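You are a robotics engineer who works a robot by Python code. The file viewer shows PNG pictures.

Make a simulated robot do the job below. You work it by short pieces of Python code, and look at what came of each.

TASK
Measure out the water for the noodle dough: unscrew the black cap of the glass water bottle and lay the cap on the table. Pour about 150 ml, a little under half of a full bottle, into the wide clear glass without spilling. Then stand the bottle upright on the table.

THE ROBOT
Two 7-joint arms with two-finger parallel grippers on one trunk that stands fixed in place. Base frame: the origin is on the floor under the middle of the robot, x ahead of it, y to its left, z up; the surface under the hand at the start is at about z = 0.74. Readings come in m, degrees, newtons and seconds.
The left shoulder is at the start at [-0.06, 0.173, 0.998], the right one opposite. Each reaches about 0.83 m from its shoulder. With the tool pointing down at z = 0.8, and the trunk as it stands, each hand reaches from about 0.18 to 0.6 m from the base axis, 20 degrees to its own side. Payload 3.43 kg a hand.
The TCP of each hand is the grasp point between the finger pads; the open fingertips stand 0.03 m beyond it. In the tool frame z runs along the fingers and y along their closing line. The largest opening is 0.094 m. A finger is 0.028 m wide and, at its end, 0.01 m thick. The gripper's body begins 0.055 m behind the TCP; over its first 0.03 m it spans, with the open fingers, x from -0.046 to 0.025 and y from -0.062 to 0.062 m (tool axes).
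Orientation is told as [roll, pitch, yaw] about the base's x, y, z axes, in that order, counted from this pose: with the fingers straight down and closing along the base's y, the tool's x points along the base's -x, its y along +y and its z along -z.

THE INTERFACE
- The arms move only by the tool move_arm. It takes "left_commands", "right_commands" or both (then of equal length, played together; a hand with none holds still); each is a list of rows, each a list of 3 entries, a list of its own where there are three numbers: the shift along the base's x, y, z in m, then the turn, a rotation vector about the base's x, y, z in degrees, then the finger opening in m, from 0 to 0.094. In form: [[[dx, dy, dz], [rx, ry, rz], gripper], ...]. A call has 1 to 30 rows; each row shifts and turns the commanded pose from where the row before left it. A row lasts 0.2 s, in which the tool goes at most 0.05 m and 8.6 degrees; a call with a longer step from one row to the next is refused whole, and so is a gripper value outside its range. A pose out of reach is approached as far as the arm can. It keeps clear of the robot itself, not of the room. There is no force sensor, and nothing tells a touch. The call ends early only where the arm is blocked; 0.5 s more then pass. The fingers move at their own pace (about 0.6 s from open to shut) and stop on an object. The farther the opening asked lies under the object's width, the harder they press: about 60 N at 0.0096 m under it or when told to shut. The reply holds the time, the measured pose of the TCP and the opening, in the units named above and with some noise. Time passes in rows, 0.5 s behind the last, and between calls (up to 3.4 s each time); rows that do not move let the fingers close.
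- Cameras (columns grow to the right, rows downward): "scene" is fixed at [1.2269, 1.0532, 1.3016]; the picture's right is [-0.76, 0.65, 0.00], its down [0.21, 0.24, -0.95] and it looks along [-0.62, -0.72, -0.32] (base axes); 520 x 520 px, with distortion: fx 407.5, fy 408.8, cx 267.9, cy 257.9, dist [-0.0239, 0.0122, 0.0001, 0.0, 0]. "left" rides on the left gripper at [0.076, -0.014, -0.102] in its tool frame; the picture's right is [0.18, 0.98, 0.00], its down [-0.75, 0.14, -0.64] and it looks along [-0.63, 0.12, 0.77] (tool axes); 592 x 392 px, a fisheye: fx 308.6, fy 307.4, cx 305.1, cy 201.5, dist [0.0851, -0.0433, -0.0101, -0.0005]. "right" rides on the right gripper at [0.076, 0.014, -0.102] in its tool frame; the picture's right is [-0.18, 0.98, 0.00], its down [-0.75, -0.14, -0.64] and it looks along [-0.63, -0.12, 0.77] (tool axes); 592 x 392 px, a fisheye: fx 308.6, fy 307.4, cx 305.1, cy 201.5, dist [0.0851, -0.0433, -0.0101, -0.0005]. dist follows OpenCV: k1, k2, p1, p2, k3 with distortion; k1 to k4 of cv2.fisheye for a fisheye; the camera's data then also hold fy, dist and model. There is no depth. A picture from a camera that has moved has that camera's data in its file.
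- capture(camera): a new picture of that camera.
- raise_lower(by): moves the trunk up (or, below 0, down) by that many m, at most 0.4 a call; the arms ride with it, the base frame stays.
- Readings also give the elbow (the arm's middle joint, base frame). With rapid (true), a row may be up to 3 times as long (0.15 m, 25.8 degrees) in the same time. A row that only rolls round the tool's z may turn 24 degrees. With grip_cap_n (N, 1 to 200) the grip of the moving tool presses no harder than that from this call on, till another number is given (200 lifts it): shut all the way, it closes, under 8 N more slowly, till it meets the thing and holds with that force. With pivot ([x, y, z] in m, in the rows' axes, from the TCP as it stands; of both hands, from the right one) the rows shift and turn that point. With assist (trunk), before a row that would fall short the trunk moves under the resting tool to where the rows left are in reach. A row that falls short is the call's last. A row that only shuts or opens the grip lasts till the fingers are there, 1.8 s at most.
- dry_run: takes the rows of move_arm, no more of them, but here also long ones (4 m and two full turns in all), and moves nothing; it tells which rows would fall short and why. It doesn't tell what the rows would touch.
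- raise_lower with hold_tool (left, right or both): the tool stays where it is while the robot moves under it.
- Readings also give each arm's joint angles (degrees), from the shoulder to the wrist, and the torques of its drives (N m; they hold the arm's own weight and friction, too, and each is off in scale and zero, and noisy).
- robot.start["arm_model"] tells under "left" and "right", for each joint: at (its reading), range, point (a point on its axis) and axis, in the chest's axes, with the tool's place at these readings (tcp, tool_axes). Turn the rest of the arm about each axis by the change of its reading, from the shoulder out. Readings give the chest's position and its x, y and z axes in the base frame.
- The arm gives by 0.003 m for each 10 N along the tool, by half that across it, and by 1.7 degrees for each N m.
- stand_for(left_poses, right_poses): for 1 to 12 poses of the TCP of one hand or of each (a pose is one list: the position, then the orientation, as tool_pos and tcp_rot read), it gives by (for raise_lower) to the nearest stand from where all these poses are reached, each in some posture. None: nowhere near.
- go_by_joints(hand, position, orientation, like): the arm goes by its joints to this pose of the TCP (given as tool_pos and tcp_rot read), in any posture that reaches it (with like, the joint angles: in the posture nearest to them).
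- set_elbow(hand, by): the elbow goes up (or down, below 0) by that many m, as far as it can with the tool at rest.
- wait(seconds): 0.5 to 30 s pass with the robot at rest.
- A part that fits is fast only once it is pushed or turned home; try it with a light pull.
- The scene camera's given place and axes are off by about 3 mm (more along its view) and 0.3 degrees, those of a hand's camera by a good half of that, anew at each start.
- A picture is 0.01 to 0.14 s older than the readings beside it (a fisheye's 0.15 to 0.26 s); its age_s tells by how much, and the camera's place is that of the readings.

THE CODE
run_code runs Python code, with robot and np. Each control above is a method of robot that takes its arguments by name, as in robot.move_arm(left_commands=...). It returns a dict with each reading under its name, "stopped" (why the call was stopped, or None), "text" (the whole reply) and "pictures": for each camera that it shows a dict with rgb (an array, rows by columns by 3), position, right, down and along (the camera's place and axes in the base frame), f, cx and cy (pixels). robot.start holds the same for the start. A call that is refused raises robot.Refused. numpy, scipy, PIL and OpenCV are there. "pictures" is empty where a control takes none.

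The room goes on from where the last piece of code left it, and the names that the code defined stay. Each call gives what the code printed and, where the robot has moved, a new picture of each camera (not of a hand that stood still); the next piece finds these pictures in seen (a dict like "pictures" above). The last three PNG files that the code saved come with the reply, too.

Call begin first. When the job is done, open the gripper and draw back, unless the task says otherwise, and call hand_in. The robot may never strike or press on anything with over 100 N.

Request:
begin()

```text
The code runs in /workdir/runs/start0.
t: 0.0
left_tool_pos: [0.3333, 0.1429, 1.1726]
left_tcp_rot: [0.1, 0.0, 0.0]
left_grip_width: 0.094
left_joint angles: [-24.7, 9.9, 4.0, 70.5, -22.7, 100.9, 23.0]
left_joint torques: [-3.88, -7.84, 2.45, -5.0, -0.04, 0.0, -0.01]
left_elbow: [0.0666, 0.2374, 1.2902]
right_tool_pos: [0.3848, -0.1898, 1.1091]
right_tcp_rot: [0.0, -0.1, 0.1]
right_grip_width: 0.0936
right_joint angles: [-30.9, 15.3, -19.9, 70.9, -16.1, 90.1, 9.6]
right_joint torques: [-5.4, -12.69, 2.45, -5.9, 0.09, 0.02, -0.01]
right_elbow: [0.0891, -0.2294, 1.2789]
trunk travel left (down, up): [-0.275, 0.06]
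chest position: [-0.0897, 0.0004, 1.0028]
chest axes: [[0.9891, 0.0, -0.1472], [0.0, 1.0, 0.0], [0.1472, 0.0, 0.9891]]
at 0 s; pictures: scene, right, left
```

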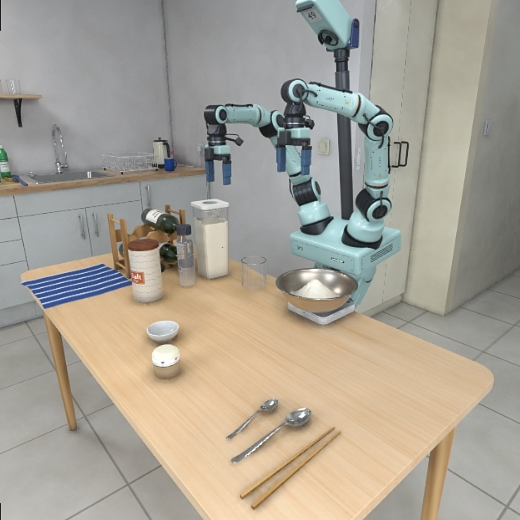

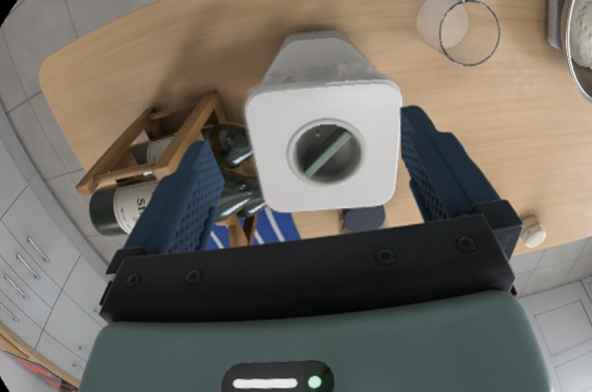

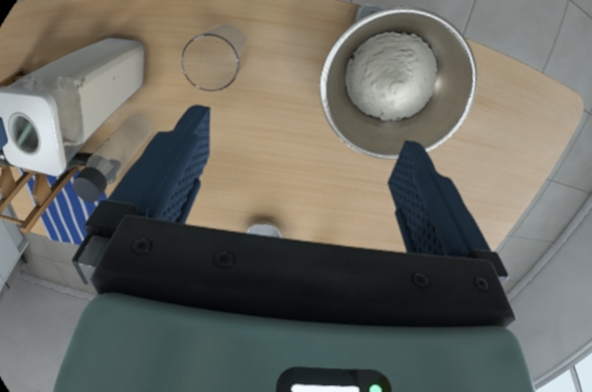

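```python
import cv2, json
from PIL import Image
print(robot.start.keys())
for k,v in robot.start['pictures'].items():
    print(k,{a:(b if a!='rgb' else b.shape) for a,b in v.items()})
print(robot.start['arm_model'])
P=robot.start['pictures']
def save(img,name,box=None,s=3):
    if box: img=img[box[1]:box[3],box[0]:box[2]]
    Image.fromarray(cv2.resize(np.ascontiguousarray(img),None,fx=s,fy=s,interpolation=cv2.INTER_CUBIC)).save(name)
save(P['scene']['rgb'],'a.png',(100,180,300,330),6)
save(P['left']['rgb'],'b.png',(0,0,300,250),4)
save(P['right']['rgb'],'c.png',None,2)
```

```text
dict_keys(['stopped', 'text', 't', 'left_tool_pos', 'left_tcp_rot', 'left_grip_width', 'left_joint angles', 'left_joint torques', 'left_elbow', 'right_tool_pos', 'right_tcp_rot', 'right_grip_width', 'right_joint angles', 'right_joint torques', 'right_elbow', 'trunk travel left (down, up)', 'chest position', 'chest axes', 'pictures', 'arm_model'])
scene {'position': array([1.2269, 1.0532, 1.3016]), 'right': array([-0.7568,  0.6537,  0.    ]), 'down': array([ 0.2115,  0.2448, -0.9462]), 'along': array([-0.6185, -0.7161, -0.3235]), 'f': 407.5, 'cx': 267.9, 'cy': 257.9, 'fy': 408.8, 'dist': array([-0.0239,  0.0122,  0.0001,  0.    ,  0.    ]), 'model': 'radial', 'age_s': 0.075, 'rgb': (520, 520, 3)}
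right {'position': array([ 0.3082, -0.1755,  1.2112]), 'right': array([1.847e-01, 9.828e-01, 1.000e-04]), 'down': array([ 0.7527, -0.1415,  0.643 ]), 'along': array([ 0.6319, -0.1187, -0.7659]), 'f': 308.6, 'cx': 305.1, 'cy': 201.5, 'fy': 307.4, 'dist': array([ 0.0851, -0.0433, -0.0101, -0.0005]), 'model': 'fisheye', 'age_s': 0.187, 'rgb': (392, 592, 3)}
left {'position': array([0.26  , 0.1277, 1.2749]), 'right': array([-0.1829,  0.9831, -0.0011]), 'down': array([0.7538, 0.141 , 0.6418]), 'along': array([ 0.6311,  0.1165, -0.7669]), 'f': 308.6, 'cx': 305.1, 'cy': 201.5, 'fy': 307.4, 'dist': array([ 0.0851, -0.0433, -0.0101, -0.0005]), 'model': 'fisheye', 'age_s': 0.24, 'rgb': (392, 592, 3)}
{'left': {'at': [-24.71, 9.85, 3.97, 70.48, -22.71, 100.85, 23.04], 'range': [[-129.0, 129.0], [-84.0, 118.0], [-147.0, 147.0], [2.0, 147.0], [-164.0, 164.0], [-115.0, 115.0], [-172.0, 172.0]], 'point': [[0.03, 0.1192, -0.1485], [0.03, 0.1734, 0.0], [0.045, 0.1996, 0.0919], [0.1108, 0.2428, 0.3064], [0.1882, 0.2213, 0.3686], [0.3635, 0.1435, 0.4332], [0.3738, 0.1435, 0.364]], 'axis': [[0.0, 0.3429, 0.9394], [0.4181, 0.8533, -0.3115], [-0.1555, -0.2706, -0.9501], [0.4791, 0.8204, -0.3121], [-0.8662, 0.3843, -0.3194], [0.387, 0.9203, 0.0576], [-0.1473, 0.0001, 0.9891]], 'slides': [False, False, False, False, False, False, False], 'tcp': [0.3937, 0.1435, 0.2304], 'tool_axes': [[-0.9891, 0.0, -0.1473], [0.0, 1.0, -0.0001], [0.1473, -0.0001, -0.9891]]}, 'right': {'at': [-30.91, 15.27, -19.92, 70.94, -16.09, 90.11, 9.65], 'range': [[-129.0, 129.0], [-84.0, 118.0], [-147.0, 147.0], [2.0, 147.0], [-164.0, 164.0], [-115.0, 115.0], [-172.0, 172.0]], 'point': [[0.03, -0.1192, -0.1485], [0.03, -0.1734, 0.0], [0.0519, -0.1931, 0.0921], [0.1367, -0.2303, 0.301], [0.226, -0.2241, 0.349], [0.4233, -0.1901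, 0.3789], [0.4336, -0.1901, 0.3096]], 'axis': [[0.0, 0.3429, -0.9394], [-0.5137, 0.806, 0.2942], [0.2259, -0.2037, 0.9526], [-0.2009, 0.9471, 0.2502], [0.9747, 0.1678, 0.1476], [-0.1659, 0.9858, -0.0248], [0.1477, 0.0, -0.9891]], 'slides': [False, False, False, False, False, False, False], 'tcp': [0.4536, -0.1901, 0.1761], 'tool_axes': [[-0.9891, -0.0002, -0.1477], [-0.0002, 1.0, 0.0], [0.1477, 0.0, -0.9891]]}}
at 0 s; pictures: a.png, b.png, c.png
```

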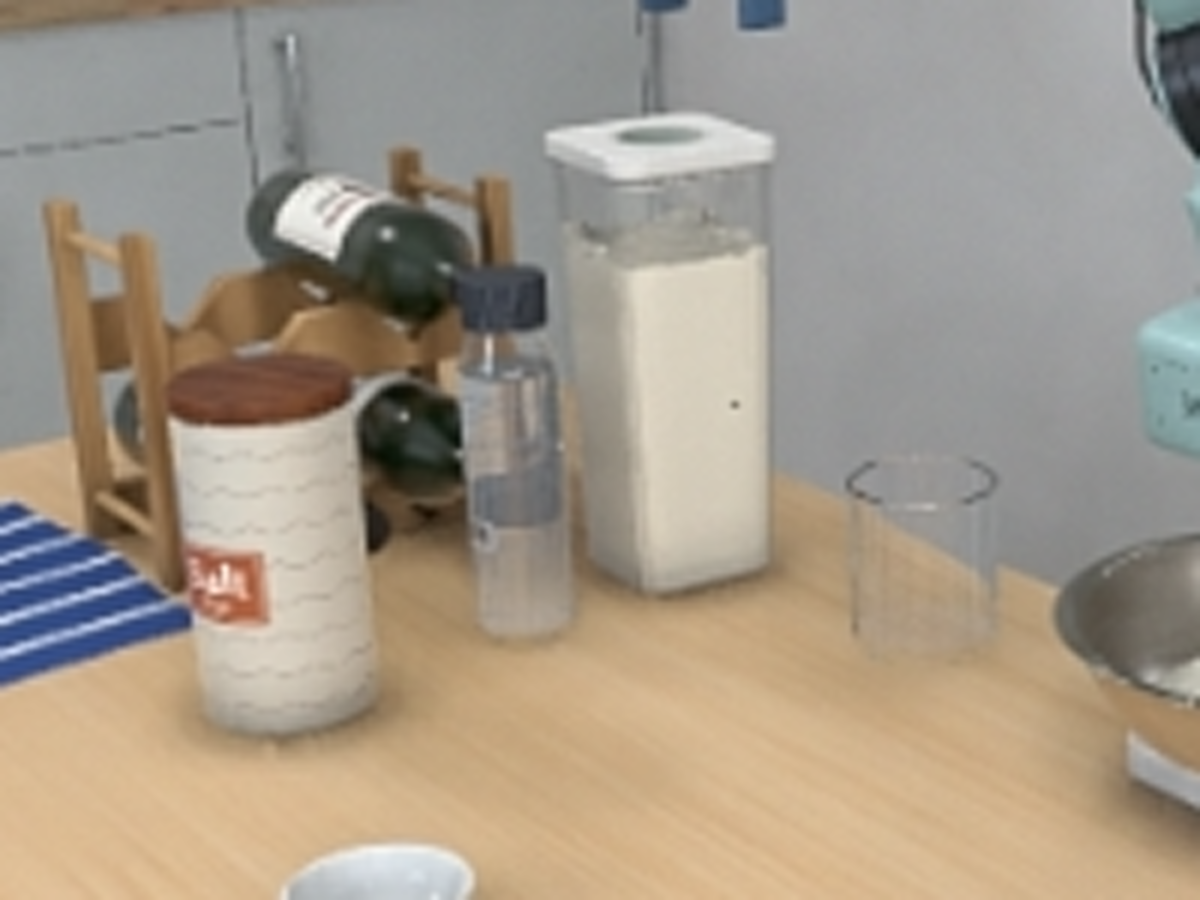

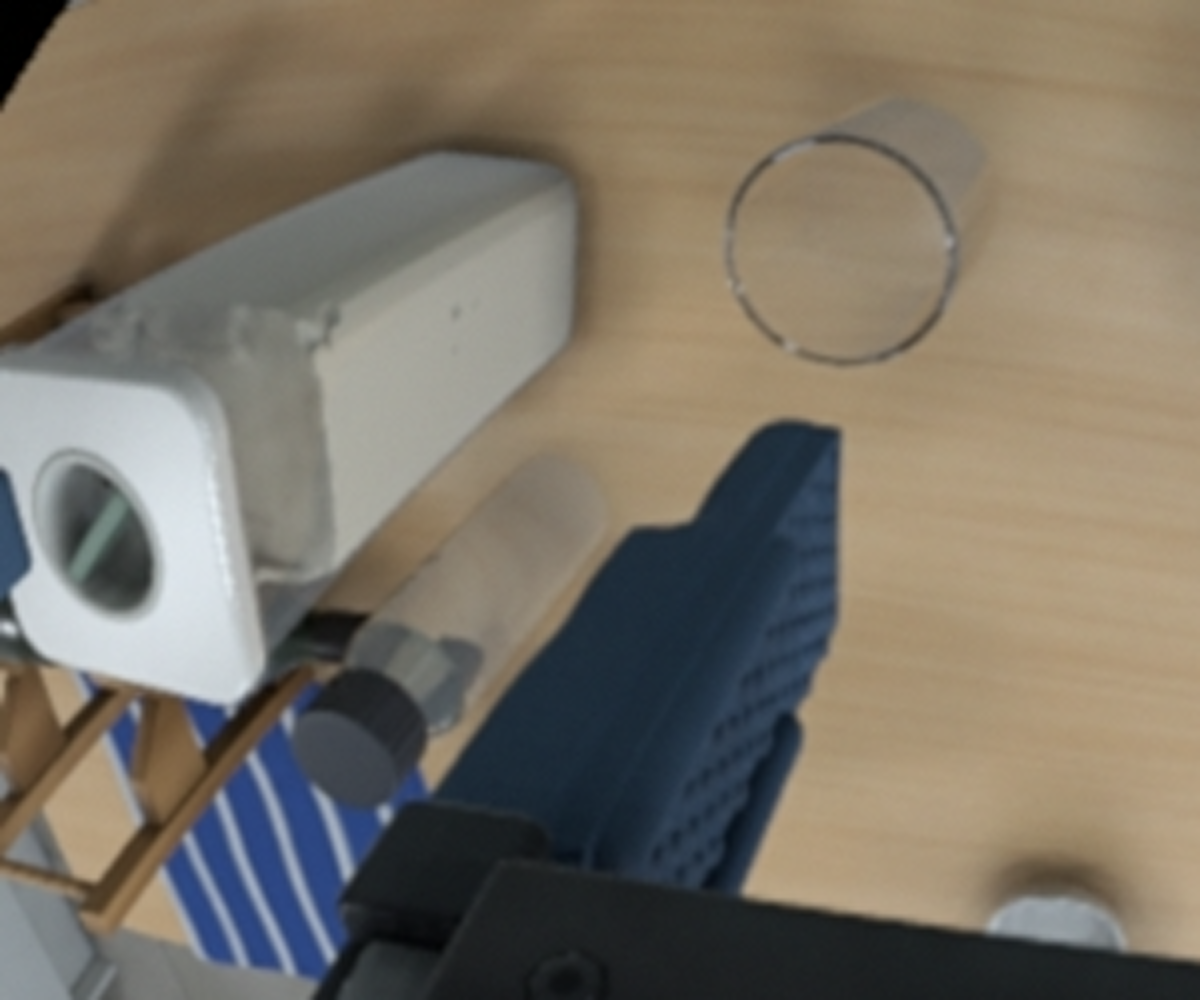

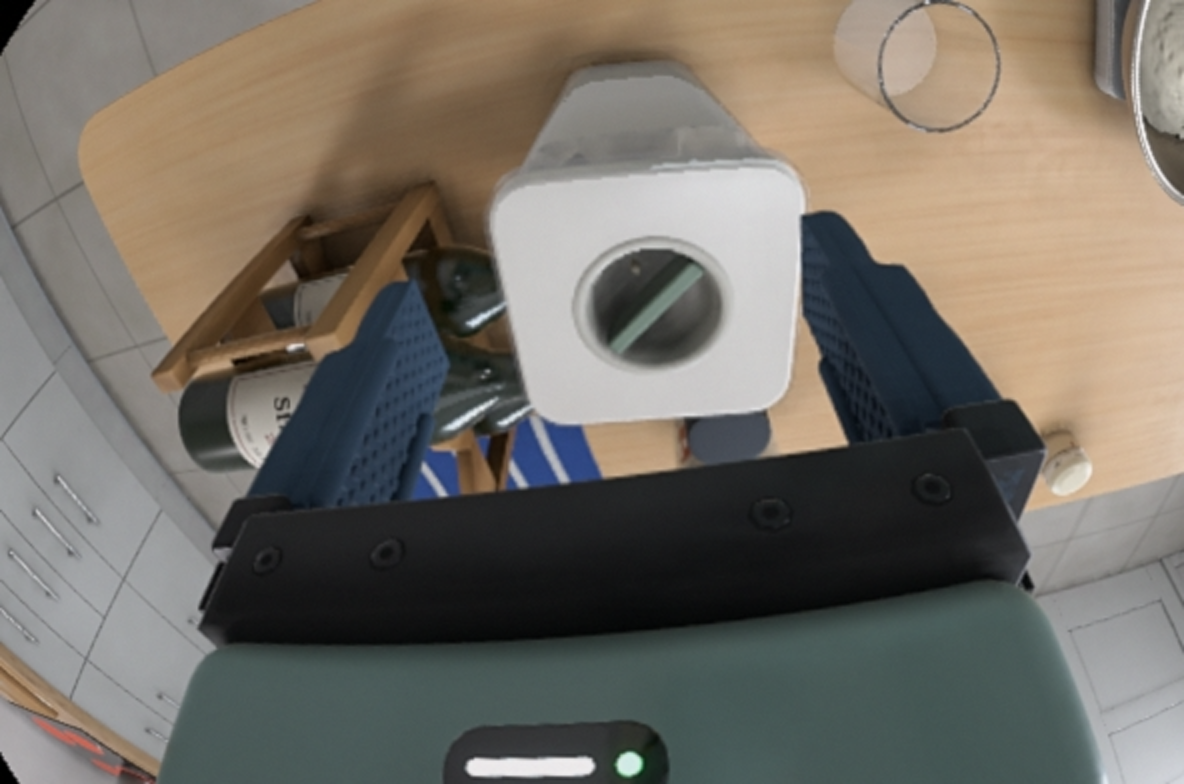

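```python
from scipy.spatial.transform import Rotation as Rot
from scipy.optimize import least_squares
def Kmat(c): return np.array([[c['f'],0,c['cx']],[0,c['fy'],c['cy']],[0,0,1.]])
def Rc(c): return np.array([c['right'],c['down'],c['along']]).T
def ray(c,u,v):
    if c['model']=='fisheye':
        x=(u-c['cx'])/c['f']; y=(v-c['cy'])/c['fy']; td=np.hypot(x,y); k=c['dist']; t=td
        for i in range(30):
            f=t*(1+k[0]*t**2+k[1]*t**4+k[2]*t**6+k[3]*t**8)-td
            df=1+3*k[0]*t**2+5*k[1]*t**4+7*k[2]*t**6+9*k[3]*t**8
            t-=f/df
        d=np.array([np.sin(t)*x/max(td,1e-9),np.sin(t)*y/max(td,1e-9),np.cos(t)])
    else:
        p=cv2.undistortPoints(np.array([[[u,v]]],float),Kmat(c),np.array(c['dist']))[0,0]
        d=np.array([p[0],p[1],1]); d/=np.linalg.norm(d)
    return np.array(c['position']),Rc(c)@d
def proj(c,X):
    X=np.atleast_2d(X); q=(X-c['position'])@Rc(c)
    if c['model']=='fisheye':
        r=np.hypot(q[:,0],q[:,1]); t=np.arctan2(r,q[:,2]); k=c['dist']
        td=t*(1+k[0]*t**2+k[1]*t**4+k[2]*t**6+k[3]*t**8)
        s=td/np.maximum(r,1e-9)
        return np.c_[c['cx']+c['f']*q[:,0]*s,c['cy']+c['fy']*q[:,1]*s]
    return cv2.projectPoints(q.astype(float),np.zeros(3),np.zeros(3),Kmat(c),np.array(c['dist']))[0][:,0]
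def onz(c,u,v,z):
    o,d=ray(c,u,v); return o+d*(z-o[2])/d[2]
def tri(obs):
    A=np.zeros((3,3));b=np.zeros(3);rs=[]
    for c,u,v in obs:
        o,d=ray(c,u,v);M=np.eye(3)-np.outer(d,d);A+=M;b+=M@o;rs.append((o,M))
    X=np.linalg.solve(A,b)
    return X,[round(float(np.linalg.norm(M@(X-o))),4) for o,M in rs]
np.set_printoptions(precision=4,suppress=True)
S,L,R=P['scene'],P['left'],P['right']
sa=lambda x,y:(S,100+(x+.5)/6-.5,180+(y+.5)/6-.5)
lb=lambda x,y:(L,(x+.5)/4-.5,(y+.5)/4-.5)
rc=lambda x,y:(R,(x+.5)/2-.5,(y+.5)/2-.5)
print('cap top',tri([sa(503,273),lb(347,757),rc(730,435)]))
print('glass rim',tri([sa(922,482),lb(842,250),rc(939,65)]))
print('flour top',tri([sa(660,135),lb(97,532),rc(656,303)]))
print('glass bottom',tri([sa(925,640),lb(895,175),rc(885,42)]))
print('bottle bottom',tri([sa(527,620),lb(555,505)]))
print('flour corners top')
zt=tri([sa(660,135),lb(97,532),rc(656,303)])[0][2]
for p in [(490,185),(805,160),(793,410),(530,428)]: print(onz(*rc(*p),zt))
print('salt base',onz(*sa(292,700),0.74), onz(*sa(200,700),0.74),onz(*sa(380,690),0.74))
for z in [0.9,0.92,0.94]: print('salt top',onz(*sa(260,385),z))
print('bowl',tri([(S,317,283),(L,398,83)]))
print('small bowl',onz(S,163,333,0.76),'salt shaker',onz(S,167,372,0.74))
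for p in [(22,275),(493,380),(358,313),(210,520),(230,258)]: print('table',onz(S,*p,0.74))
```

```text
cap top (array([ 0.5601, -0.1541,  0.9552]), [0.0047, 0.0008, 0.0039])
glass rim (array([0.3902, 0.0123, 0.8374]), [0.0036, 0.0016, 0.0025])
flour top (array([ 0.4308, -0.1836,  1.0139]), [0.0051, 0.0003, 0.0049])
glass bottom (array([0.3875, 0.0115, 0.7399]), [0.0048, 0.0053, 0.0049])
bottle bottom (array([ 0.5616, -0.1586,  0.7449]), [0.0001, 0.0001])
flour corners top
[ 0.37   -0.2279  1.0139]
[ 0.3794 -0.1237  1.0139]
[ 0.4891 -0.1296  1.0139]
[ 0.4782 -0.2431  1.0139]
salt base [ 0.715  -0.1524  0.74  ] [ 0.7541 -0.186   0.74  ] [ 0.6713 -0.1328  0.74  ]
salt top [ 0.6836 -0.2256  0.9   ]
salt top [ 0.7107 -0.1619  0.92  ]
salt top [ 0.7377 -0.0982  0.94  ]
bowl (array([0.372 , 0.2886, 0.833 ]), [0.0008, 0.0008])
small bowl [0.8087 0.1395 0.76  ] salt shaker [0.8725 0.2802 0.74  ]
table [ 0.9956 -0.6519  0.74  ]
table [0.3256 0.796  0.74  ]
table [0.2841 0.3832 0.74  ]
table [1.0026 0.6619 0.74  ]
table [ 0.2762 -0.2945  0.74  ]
at 0 s; pictures: none, as the robot has not moved
```

```python
AM=robot.start['arm_model']
st=dict(robot.start)
R0=np.diag([-1.,1,-1])
def rpy2R(r): return Rot.from_euler('xyz',r,degrees=True).as_matrix()@R0
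def R2rpy(M): return Rot.from_matrix(M@R0.T).as_euler('xyz',degrees=True)
def fk(h,q,chest=None):
    m=AM[h]; Rm=np.eye(3); t=np.zeros(3); pts=[]
    for i in range(7):
        p=np.array(m['point'][i]); a=np.array(m['axis'][i]); a=a/np.linalg.norm(a)
        pts.append(Rm@p+t)
        Ri=Rot.from_rotvec(a*np.radians(q[i]-m['at'][i])).as_matrix()
        t=Rm@(p-Ri@p)+t; Rm=Rm@Ri
    tcp=Rm@np.array(m['tcp'])+t; T=Rm@np.array(m['tool_axes']).T
    cp,ca=chest if chest else (np.array(st['chest position']),np.array(st['chest axes']).T)
    return cp+ca@tcp, ca@T, np.array([cp+ca@p for p in pts])
for h in ['left','right']:
    p,T,pts=fk(h,st[h+'_joint angles']); print(p,R2rpy(T)); print(pts)
def ik(h,p,T,q0,chest=None,w=0.002):
    lo,hi=np.array(AM[h]['range']).T; q0=np.clip(q0,lo+1,hi-1)
    def f(q):
        a,B,_=fk(h,q,chest)
        return np.r_[(a-p)*100,Rot.from_matrix(B@T.T).as_rotvec()*30,w*(q-q0)]
    r=least_squares(f,q0,bounds=(lo+.5,hi-.5),max_nfev=60)
    return r.x,np.linalg.norm(r.fun[:3])/100,np.degrees(np.linalg.norm(r.fun[3:6])/30)
def side(az,pitch=0,up=True):
    a,p=np.radians([az,pitch]); z=np.array([np.cos(a)*np.cos(p),np.sin(a)*np.cos(p),-np.sin(p)])
    x=np.array([np.cos(a)*np.sin(p),np.sin(a)*np.sin(p),np.cos(p)])*(1 if up else -1)
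    return np.c_[x,np.cross(z,x),z]
for az in [-90,-75,-60]:
  for pit in [0,25]:
    for up in [True,False]:
        T=side(az,pit,up)
        r=robot.stand_for(left_poses=[[0.56,-0.155,0.85,*R2rpy(T)]])
        print(az,pit,up,r['text'])
print(robot.stand_for(right_poses=[[0.56,-0.155,0.94,0,0,0]])['text'])
save(P['scene']['rgb'],'a.png',(180,0,440,340),4)
```

```text
[0.3335 0.1436 1.1724] [ 0.0242  0.0986 -0.0857]
[[-0.0819  0.1196  0.8515]
 [-0.06    0.1738  0.9984]
 [-0.0316  0.2     1.0871]
 [ 0.0652  0.2431  1.2895]
 [ 0.151   0.2215  1.3395]
 [ 0.3338  0.1435  1.3774]
 [ 0.3337  0.1436  1.3075]]
[ 0.3851 -0.1896  1.1102] [-0.009  -0.0542  0.0702]
[[-0.0819 -0.1188  0.8515]
 [-0.06   -0.173   0.9984]
 [-0.0248 -0.1927  1.0862]
 [ 0.09   -0.2298  1.2803]
 [ 0.1853 -0.2236  1.3147]
 [ 0.3849 -0.1896  1.3153]
 [ 0.3849 -0.1896  1.2452]]
solution.py:74: UserWarning: Gimbal lock detected. Setting third angle to zero since it is not possible to uniquely determine all angles.
-90 0 True by: None
-90 0 False by: None
-90 25 True by: None
-90 25 False by: None
-75 0 True by: None
-75 0 False by: None
-75 25 True by: None
-75 25 False by: None
-60 0 True by: 0.0
-60 0 False by: 0.0
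-60 25 True by: 0.0
-60 25 False by: 0.0
by: None
at 0 s; pictures: scene, a.png
```

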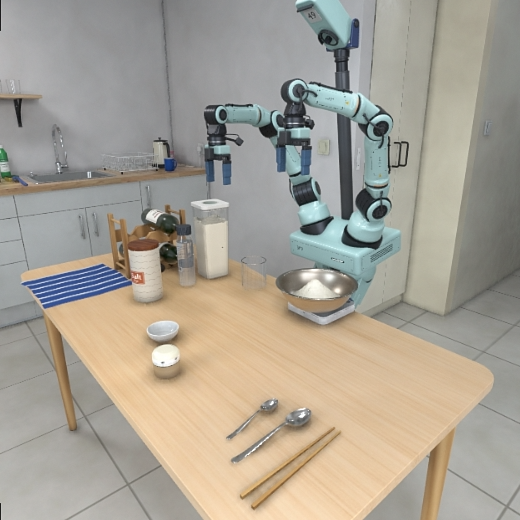

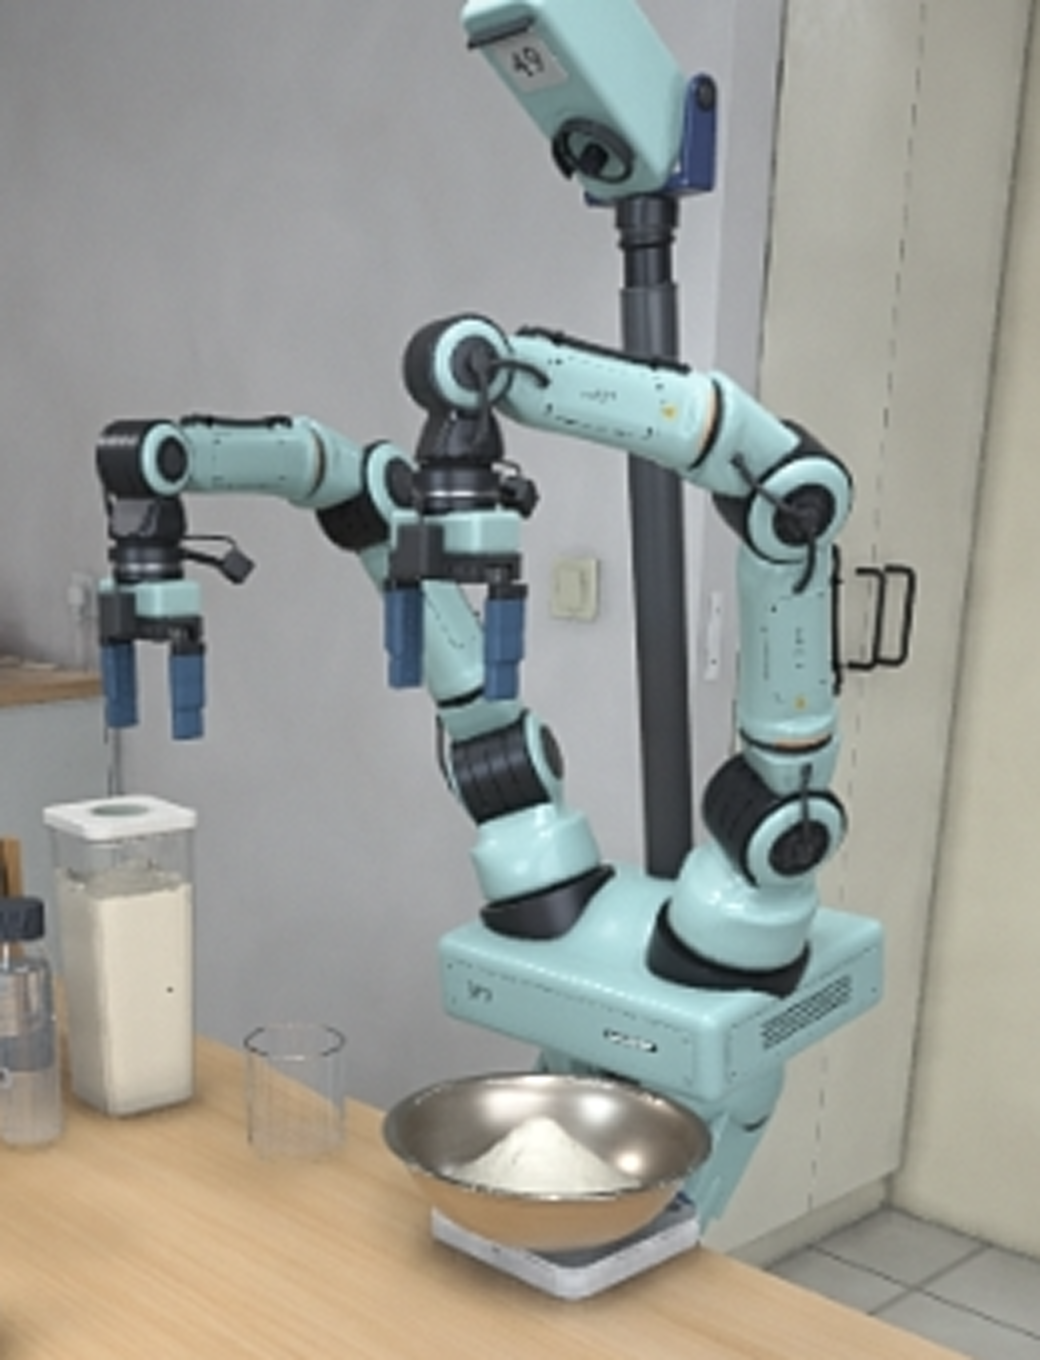

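```python
import warnings; warnings.filterwarnings('ignore')
for q4 in [2,5,10,20,30,50,70]:
    q=np.array(st['left_joint angles']);q[3]=q4
    _,_,pts=fk('left',q); print(q4,np.linalg.norm(pts[5]-pts[1]))
for az in [-72,-70,-68,-66,-64]:
  for z in [0.85,0.94]:
    print(az,z,robot.stand_for(left_poses=[[0.56,-0.155,z,*R2rpy(side(az,0.5,True))]])['text'])
for lean in [5,10,15,20,25]:
    print(lean,robot.stand_for(right_poses=[[0.56,-0.155,0.94,0,-lean,0]])['text'])
for x in [0.45,0.48,0.5,0.52,0.54]:
    print(x,robot.stand_for(right_poses=[[x,-0.02,0.94,0,0,0]])['text'],robot.stand_for(right_poses=[[x,-0.155,0.94,0,0,0]])['text'])
print(robot.dry_run(right_commands=[[[0.175,0.035,-0.17],[0,0,0],0.094]])['text'])
```

```text
2 0.621128660888953
5 0.6224913622122858
10 0.6238156517105617
20 0.6229071730667424
30 0.6172655217632266
50 0.5919911780061036
70 0.5487648129808604
-72 0.85 by: 0.0
-72 0.94 by: 0.0
-70 0.85 by: 0.0
-70 0.94 by: 0.0
-68 0.85 by: 0.0
-68 0.94 by: 0.0
-66 0.85 by: 0.0
-66 0.94 by: 0.0
-64 0.85 by: 0.0
-64 0.94 by: 0.0
5 by: None
10 by: None
15 by: 0.0
20 by: 0.0
25 by: 0.0
0.45 by: 0.0 by: 0.0
0.48 by: 0.0 by: 0.0
0.5 by: None by: 0.0
0.52 by: None by: None
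0.54 by: None by: None
right hand would fall short: row 1 (row 1: the arm is stretched; short by 0.024 m and 0.0 degrees; the last pose is in reach with the trunk moved by 0.05 m; with assist the robot looks for a place from which the rows are in reach)
at 0 s; pictures: scene
```

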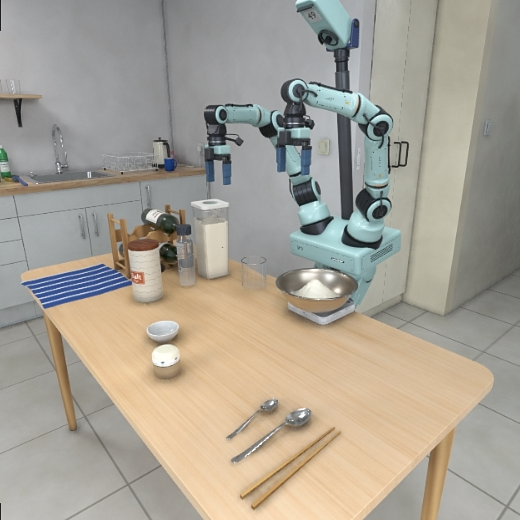

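```python
def upd(r,show=True):
    global st
    for k,v in r.items():
        if k not in('pictures',): st[k]=v
    if show:
        print('t',r.get('t'),'stopped',r.get('stopped'))
        for h in ['left','right']:
            if h+'_tool_pos' in r: print(h,r[h+'_tool_pos'],r[h+'_tcp_rot'],r[h+'_grip_width'],r[h+'_joint angles'])
    return r
r=upd(robot.raise_lower(by=0.05)); print(r['text'])
print(fk('left',st['left_joint angles'])[2][1])
```

```text
t 1.4 stopped None
left [0.3315, 0.1441, 1.2224] [0.1, 0.1, 0.0] 0.094 [-21.9, 7.2, 5.7, 79.1, -21.0, 98.3, 24.6]
right [0.3827, -0.1906, 1.1598] [0.0, -0.1, 0.1] 0.0936 [-23.3, 11.9, -10.3, 80.4, -18.6, 87.6, 13.1]
t: 1.4
left_tool_pos: [0.3315, 0.1441, 1.2224]
left_tcp_rot: [0.1, 0.1, 0.0]
left_grip_width: 0.094
left_joint angles: [-21.9, 7.2, 5.7, 79.1, -21.0, 98.3, 24.6]
left_joint torques: [-3.76, -6.06, 2.56, -5.25, -0.15, 0.05, -0.04]
left_elbow: [0.0658, 0.2511, 1.3514]
right_tool_pos: [0.3827, -0.1906, 1.1598]
right_tcp_rot: [0.0, -0.1, 0.1]
right_grip_width: 0.0936
right_joint angles: [-23.3, 11.9, -10.3, 80.4, -18.6, 87.6, 13.1]
right_joint torques: [-5.32, -10.98, 3.28, -5.98, 0.05, 0.05, -0.05]
right_elbow: [0.091, -0.2481, 1.3423]
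trunk travel left (down, up): [-0.325, 0.01]
chest position: [-0.0611, -0.0006, 1.0539]
chest axes: [[0.9963, 0.0, -0.0859], [0.0, 1.0, 0.0], [0.0859, 0.0, 0.9963]]
[-0.0312  0.1728  1.0513]
at 1 s; pictures: scene, right, left
```

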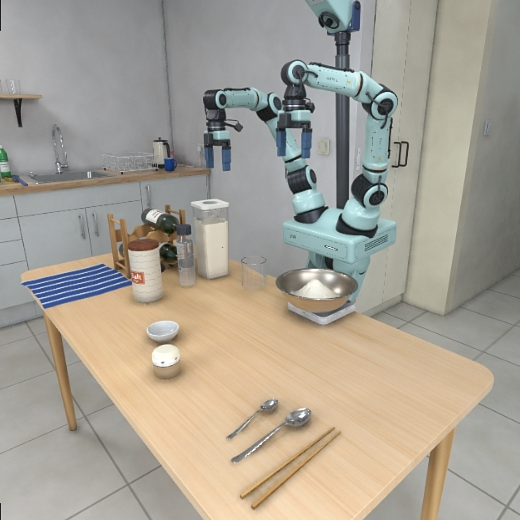

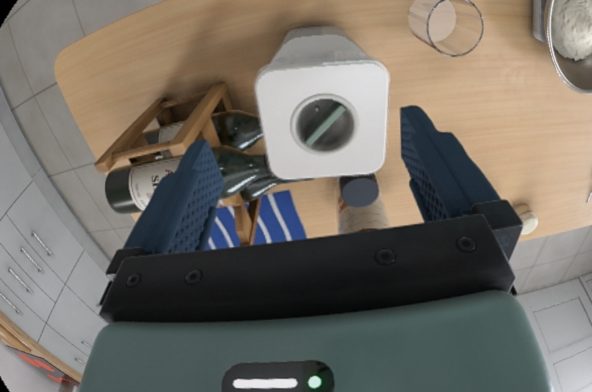

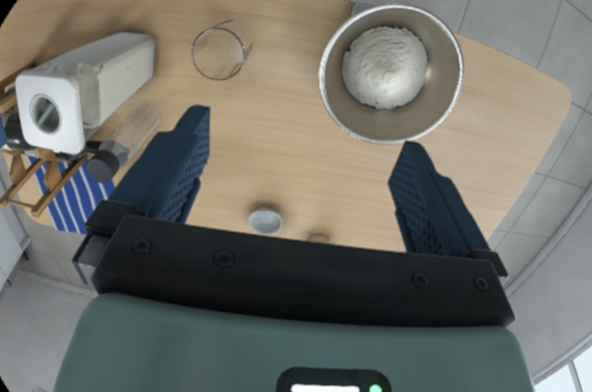

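```python
rng=np.random.default_rng(0)
def iks(h,p,T,n=25):
    lo,hi=np.array(AM[h]['range']).T; out=[]
    for i in range(n):
        q,e,a=ik(h,np.array(p),T,rng.uniform(lo*.8,hi*.8),w=0.0005)
        if e<0.002 and a<0.5:
            out.append((min((q-lo).min(),(hi-q).min()),q,fk(h,q)[2][3]))
    out.sort(key=lambda x:-x[0]); return out
for up in [True,False]:
    print('up',up)
    for m,q,el in iks('left',[0.56,-0.155,0.85],side(-78,15,up),30)[:14]: print(round(m),q.round(),el.round(2))
```

```text
up True
40 [  -9.   78.    0.   54. -103.  -51. -130.] [0.29 0.14 1.07]
40 [-9. 78.  1. 54. 76. 51. 50.] [0.29 0.14 1.07]
40 [-9. 78.  1. 54. 76. 51. 50.] [0.29 0.14 1.07]
40 [ -10.   78.   -2.   54. -101.  -52. -130.] [0.29 0.13 1.07]
40 [  -7.   78.    5.   54. -108.  -49. -129.] [0.29 0.14 1.07]
40 [-12.  78.  -6.  54.  83.  54.  49.] [0.29 0.12 1.07]
39 [  -4.   79.   12.   54. -115.  -46. -128.] [0.29 0.15 1.06]
39 [  -2.   79.   17.   54. -121.  -44. -126.] [0.29 0.16 1.06]
37 [ 3. 81. 28. 54. 45. 39. 59.] [0.29 0.18 1.04]
36 [   1.   80.   23.   54. -128.  -41. -124.] [0.29 0.17 1.05]
35 [ 5. 83. 34. 54. 36. 37. 63.] [0.29 0.19 1.03]
35 [ 6. 83. 37. 54. 32. 37. 65.] [0.29 0.19 1.03]
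33 [ 8. 85. 42. 54. 24. 35. 69.] [0.29 0.2  1.02]
31 [10. 87. 47. 54. 16. 35. 73.] [0.29 0.2  1.01]
up False
40 [-11.  78.  -4.  54. -99. -53.  49.] [0.29 0.13 1.07]
39 [  -5.   79.   11.   54. -114.  -46.   52.] [0.29 0.15 1.06]
39 [ -16.   79.  -14.   54.   90.   58. -131.] [0.29 0.11 1.08]
39 [  -2.   79.   16.   54. -120.  -44.   54.] [0.29 0.16 1.06]
36 [-24.  82. -33.  54. -73. -67.  51.] [0.28 0.07 1.08]
35 [-24.  83. -34.  54. -72. -67.  51.] [0.28 0.07 1.08]
34 [-25.  84. -38.  54. -69. -69.  51.] [0.27 0.06 1.07]
34 [   7.   84.   39.   54.   29.   36. -114.] [0.29 0.19 1.02]
33 [   8.   85.   41.   54.   26.   36. -112.] [0.29 0.19 1.02]
33 [   8.   85.   42.   54.   25.   36. -112.] [0.29 0.19 1.02]
33 [   9.   85.   43.   54.   23.   35. -111.] [0.29 0.2  1.02]
28 [-31.  90. -57.  54. -52. -78.  56.] [0.26 0.03 1.06]
24 [   4.   82.   32.   54. -140.  -38.   61.] [0.29 0.18 1.04]
12 [ 16.  97.  73.  54. 152. -36.  96.] [0.28 0.21 0.96]
at 1 s; pictures: none, as the robot has not moved
```

```python
def pose(h): return np.array(st[h+'_tool_pos']),rpy2R(st[h+'_tcp_rot'])
GR={'left':0.094,'right':0.094}
def rows_to(h,p,T=None,g=None,v=0.03,w=6,start=None,n=None):
    p0,T0=start if start else pose(h)
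    dp=np.array(p)-p0; rv=np.zeros(3) if T is None else Rot.from_matrix(T@T0.T).as_rotvec(degrees=True)
    if n is None: n=int(max(2,np.ceil(1.4*max(np.linalg.norm(dp)/v,np.linalg.norm(rv)/w))))
    s=np.linspace(0,1,n+1); s=s-0.4*np.sin(2*np.pi*s)/(2*np.pi); ds=np.diff(s)
    g=GR[h] if g is None else g
    return [[(dp*d).tolist(),(rv*d).tolist(),g] for d in ds]
def play(h,rows,show=True,**kw):
    for i in range(0,len(rows),30):
        r=upd(robot.move_arm(**{h+'_commands':rows[i:i+30]},**kw),False)
        GR[h]=rows[min(i+29,len(rows)-1)][2]
        if r['stopped'] or 'short' in r['text']: print('!!',r['text']); return r
    if show: print('t',r['t'],h,r[h+'_tool_pos'],r[h+'_tcp_rot'],r[h+'_grip_width'],r[h+'_joint angles'],'elbow',r[h+'_elbow'])
    return r
def goto(h,p,T=None,g=None,v=0.03,w=6,**kw):
    return play(h,rows_to(h,p,T,g,v,w),**kw)
def dry(h,rows): print(robot.dry_run(**{h+'_commands':rows})['text'])
def cap(c): return robot.capture(camera=c)['pictures'][c]
T=side(-80,45,True)
rows=rows_to('left',[0.50,0.0,1.05],T); print(len(rows)); dry('left',rows[:30])
r=play('left',rows)
V={}
V['L1']=cap('left'); save(V['L1']['rgb'],'a.png',None,2)
```

```text
26
every row is in reach
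t 7.0 left [0.5024, 0.0009, 1.05] [0.1, 44.5, 100.0] 0.094 [-12.5, 34.4, -2.7, 77.8, 28.6, 55.4, 92.5] elbow [0.1978, 0.2154, 1.2822]
at 7 s; pictures: scene, left, a.png
```

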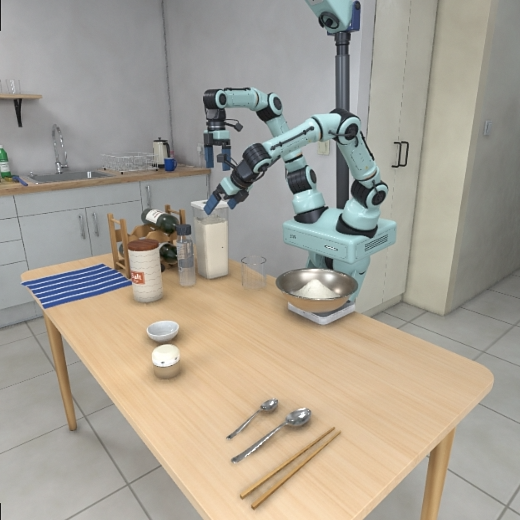

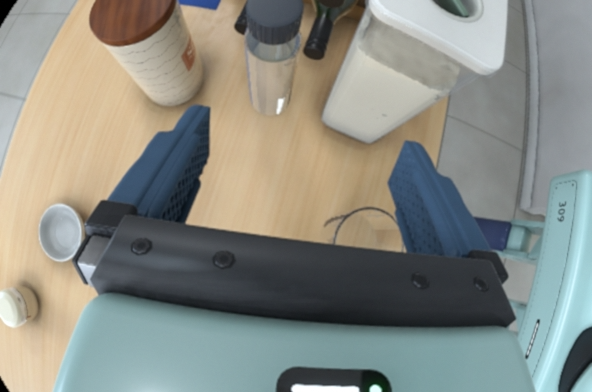

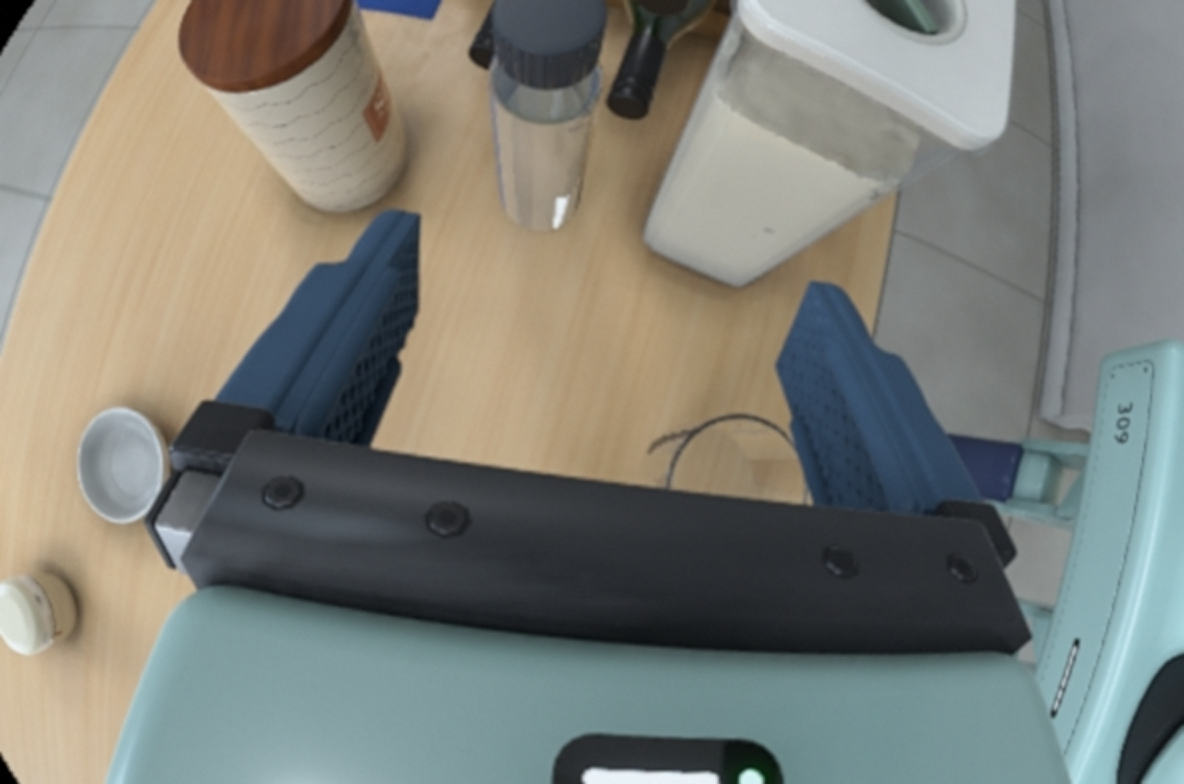

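```python
r=goto('left',[0.53,0.02,0.91],side(-78,10,True))
V['L2']=cap('left'); save(V['L2']['rgb'],'a.png',(160,0,460,260),4)
```

```text
t 9.4 left [0.5299, 0.0185, 0.9087] [-0.5, 80.3, 101.8] 0.094 [18.2, 59.7, 19.3, 76.9, 59.1, 55.5, 45.3] elbow [0.2632, 0.2958, 1.1258]
at 9 s; pictures: scene, left, a.png
```

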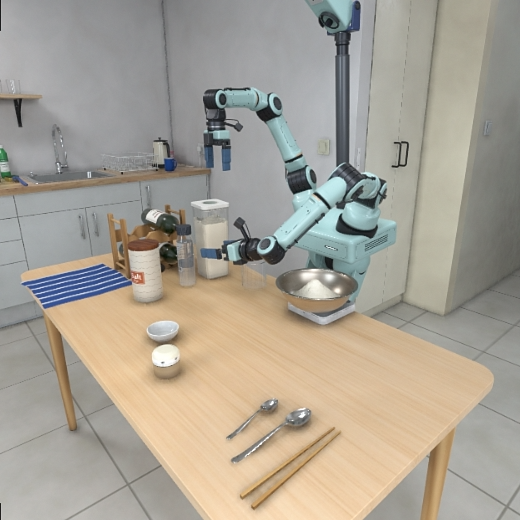

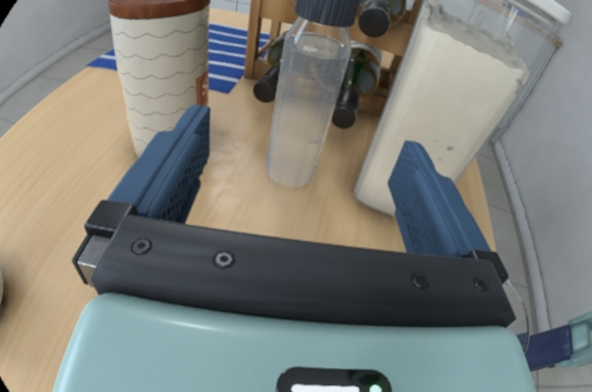

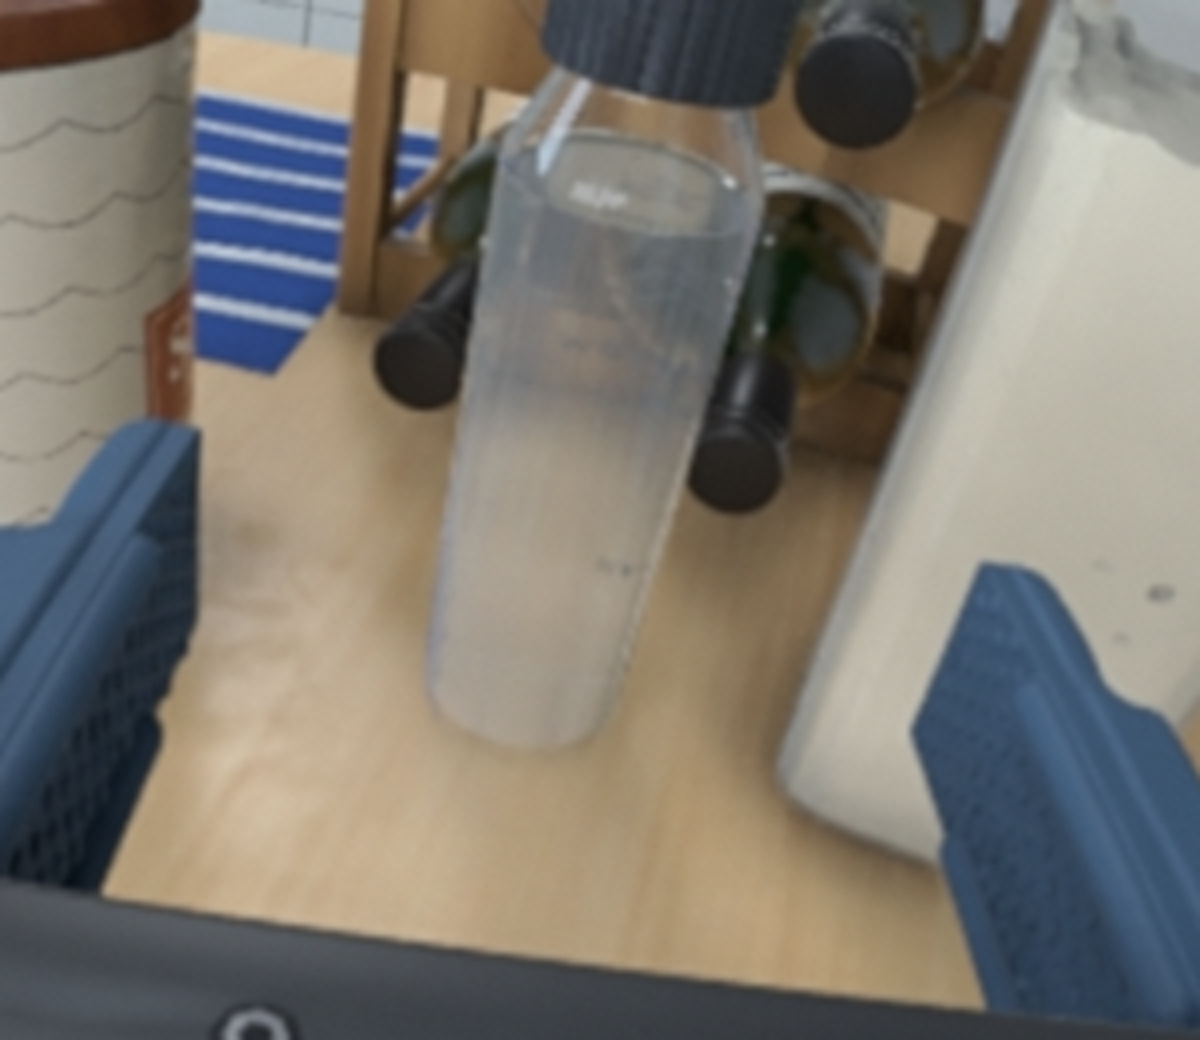

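```python
r=goto('left',[0.535,0.0,0.93],side(-78,-4,True))
robot.wait(seconds=0.5)
V['L3']=cap('left')
def rect(c,ctr,hw,z0,z1,s=4000,grid=True,step=0.01):
    ctr=np.array(ctr[:2]); d=ctr-c['position'][:2]; d/=np.linalg.norm(d); e=np.array([d[1],-d[0]])
    us=np.arange(-hw,hw,1/s); zs=np.arange(z1,z0,-1/s); U,Z=np.meshgrid(us,zs)
    X=np.c_[ctr[0]+U.ravel()*e[0],ctr[1]+U.ravel()*e[1],Z.ravel()]
    m=proj(c,X).astype(np.float32).reshape(*U.shape,2)
    im=cv2.remap(np.ascontiguousarray(c['rgb']),m[...,0],m[...,1],cv2.INTER_CUBIC)
    if grid:
        for z in np.arange(np.ceil(z0/step)*step,z1,step):
            y=int((z1-z)*s); cv2.line(im,(0,y),(12,y),(255,0,0),1); cv2.putText(im,'%d'%round(z*1000),(14,y+4),0,0.4,(255,0,0),1)
        for u in np.arange(-np.floor(hw/step)*step,hw,step):
            x=int((u+hw)*s); cv2.line(im,(x,0),(x,12),(255,0,0),1); cv2.putText(im,'%d'%round(u*1000),(x-8,26),0,0.4,(255,0,0),1)
    return im
B=np.array([0.56,-0.155])
Image.fromarray(np.hstack([rect(V[k],B,0.05,0.71,0.98) for k in ['L1','L2','L3']])).save('a.png')
for k in V: print(k,V[k]['position'])
```

```text
t 10.6 left [0.5357, 0.0017, 0.9317] [-177.3, 86.0, -75.3] 0.094 [20.5, 65.9, 25.5, 72.9, 63.6, 61.9, 40.9] elbow [0.2708, 0.2933, 1.0902]
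L1 [0.5149 0.0188 1.1776]
L2 [0.5279 0.1062 1.0017]
L3 [0.529  0.109  0.9999]
at 11 s; pictures: scene, left, a.png
```

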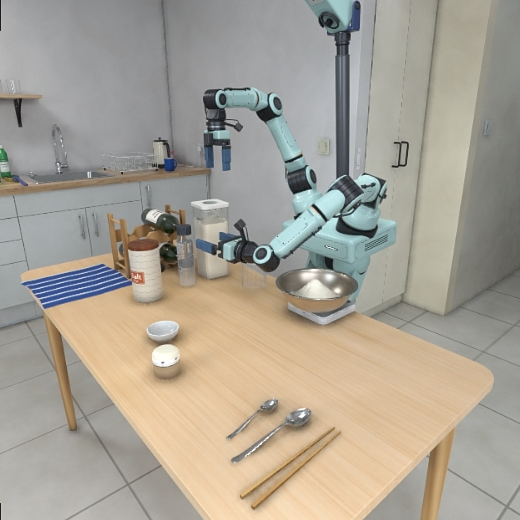

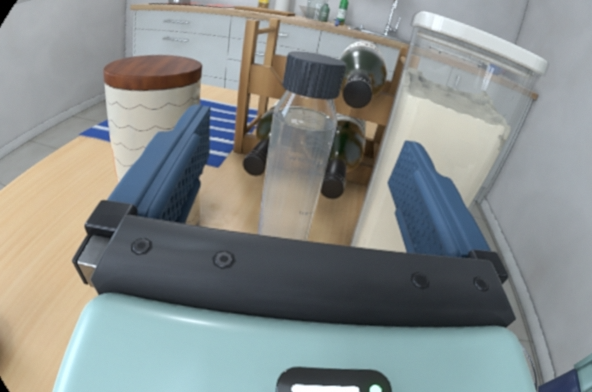

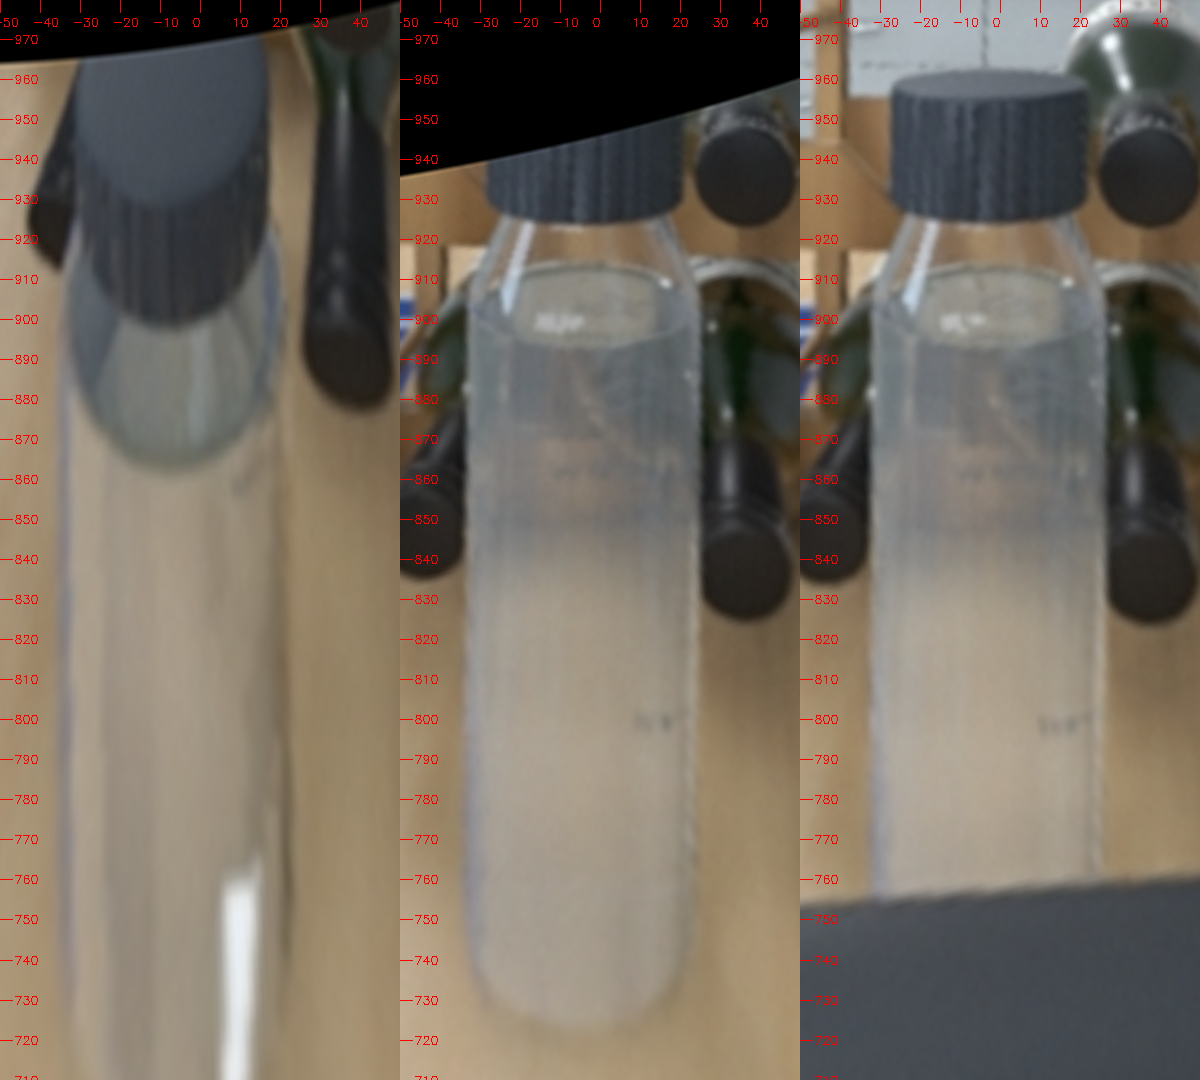

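```python
def top(c,z,x0,x1,y0,y1,s=2500,step=0.02):
    xs=np.arange(x1,x0,-1/s); ys=np.arange(y1,y0,-1/s); Y,X=np.meshgrid(ys,xs)
    m=proj(c,np.c_[X.ravel(),Y.ravel(),np.full(X.size,z)]).astype(np.float32).reshape(*X.shape,2)
    im=cv2.remap(np.ascontiguousarray(c['rgb']),m[...,0],m[...,1],cv2.INTER_CUBIC)
    ov=im.copy()
    for x in np.arange(np.ceil(x0/step)*step,x1,step):
        r=int((x1-x)*s); cv2.line(ov,(0,r),(im.shape[1],r),(255,0,0),1); cv2.putText(im,'%d'%round(x*1000),(2,r-2),0,0.4,(255,0,0),1)
    for y in np.arange(np.ceil(y0/step)*step,y1,step):
        k=int((y1-y)*s); cv2.line(ov,(k,0),(k,im.shape[0]),(255,0,0),1); cv2.putText(im,'%d'%round(y*1000),(k+1,12),0,0.4,(255,0,0),1)
    return cv2.addWeighted(im,0.75,ov,0.25,0)
V['R1']=cap('right')
Image.fromarray(np.hstack([top(V[k],0.74,0.36,0.78,-0.28,-0.06) for k in ['L1','L2']])).save('a.png')
Image.fromarray(np.hstack([top(V['R1'],1.014,0.34,0.62,-0.28,-0.08),top(V['R1'],0.959,0.34,0.62,-0.28,-0.08)])).save('b.png')
Image.fromarray(np.hstack([top(V['R1'],0.837,0.30,0.48,-0.08,0.10,3300),top(L,0.837,0.30,0.48,-0.08,0.10,3300)])).save('c.png')
```

```text
at 11 s; pictures: a.png, b.png, c.png
```

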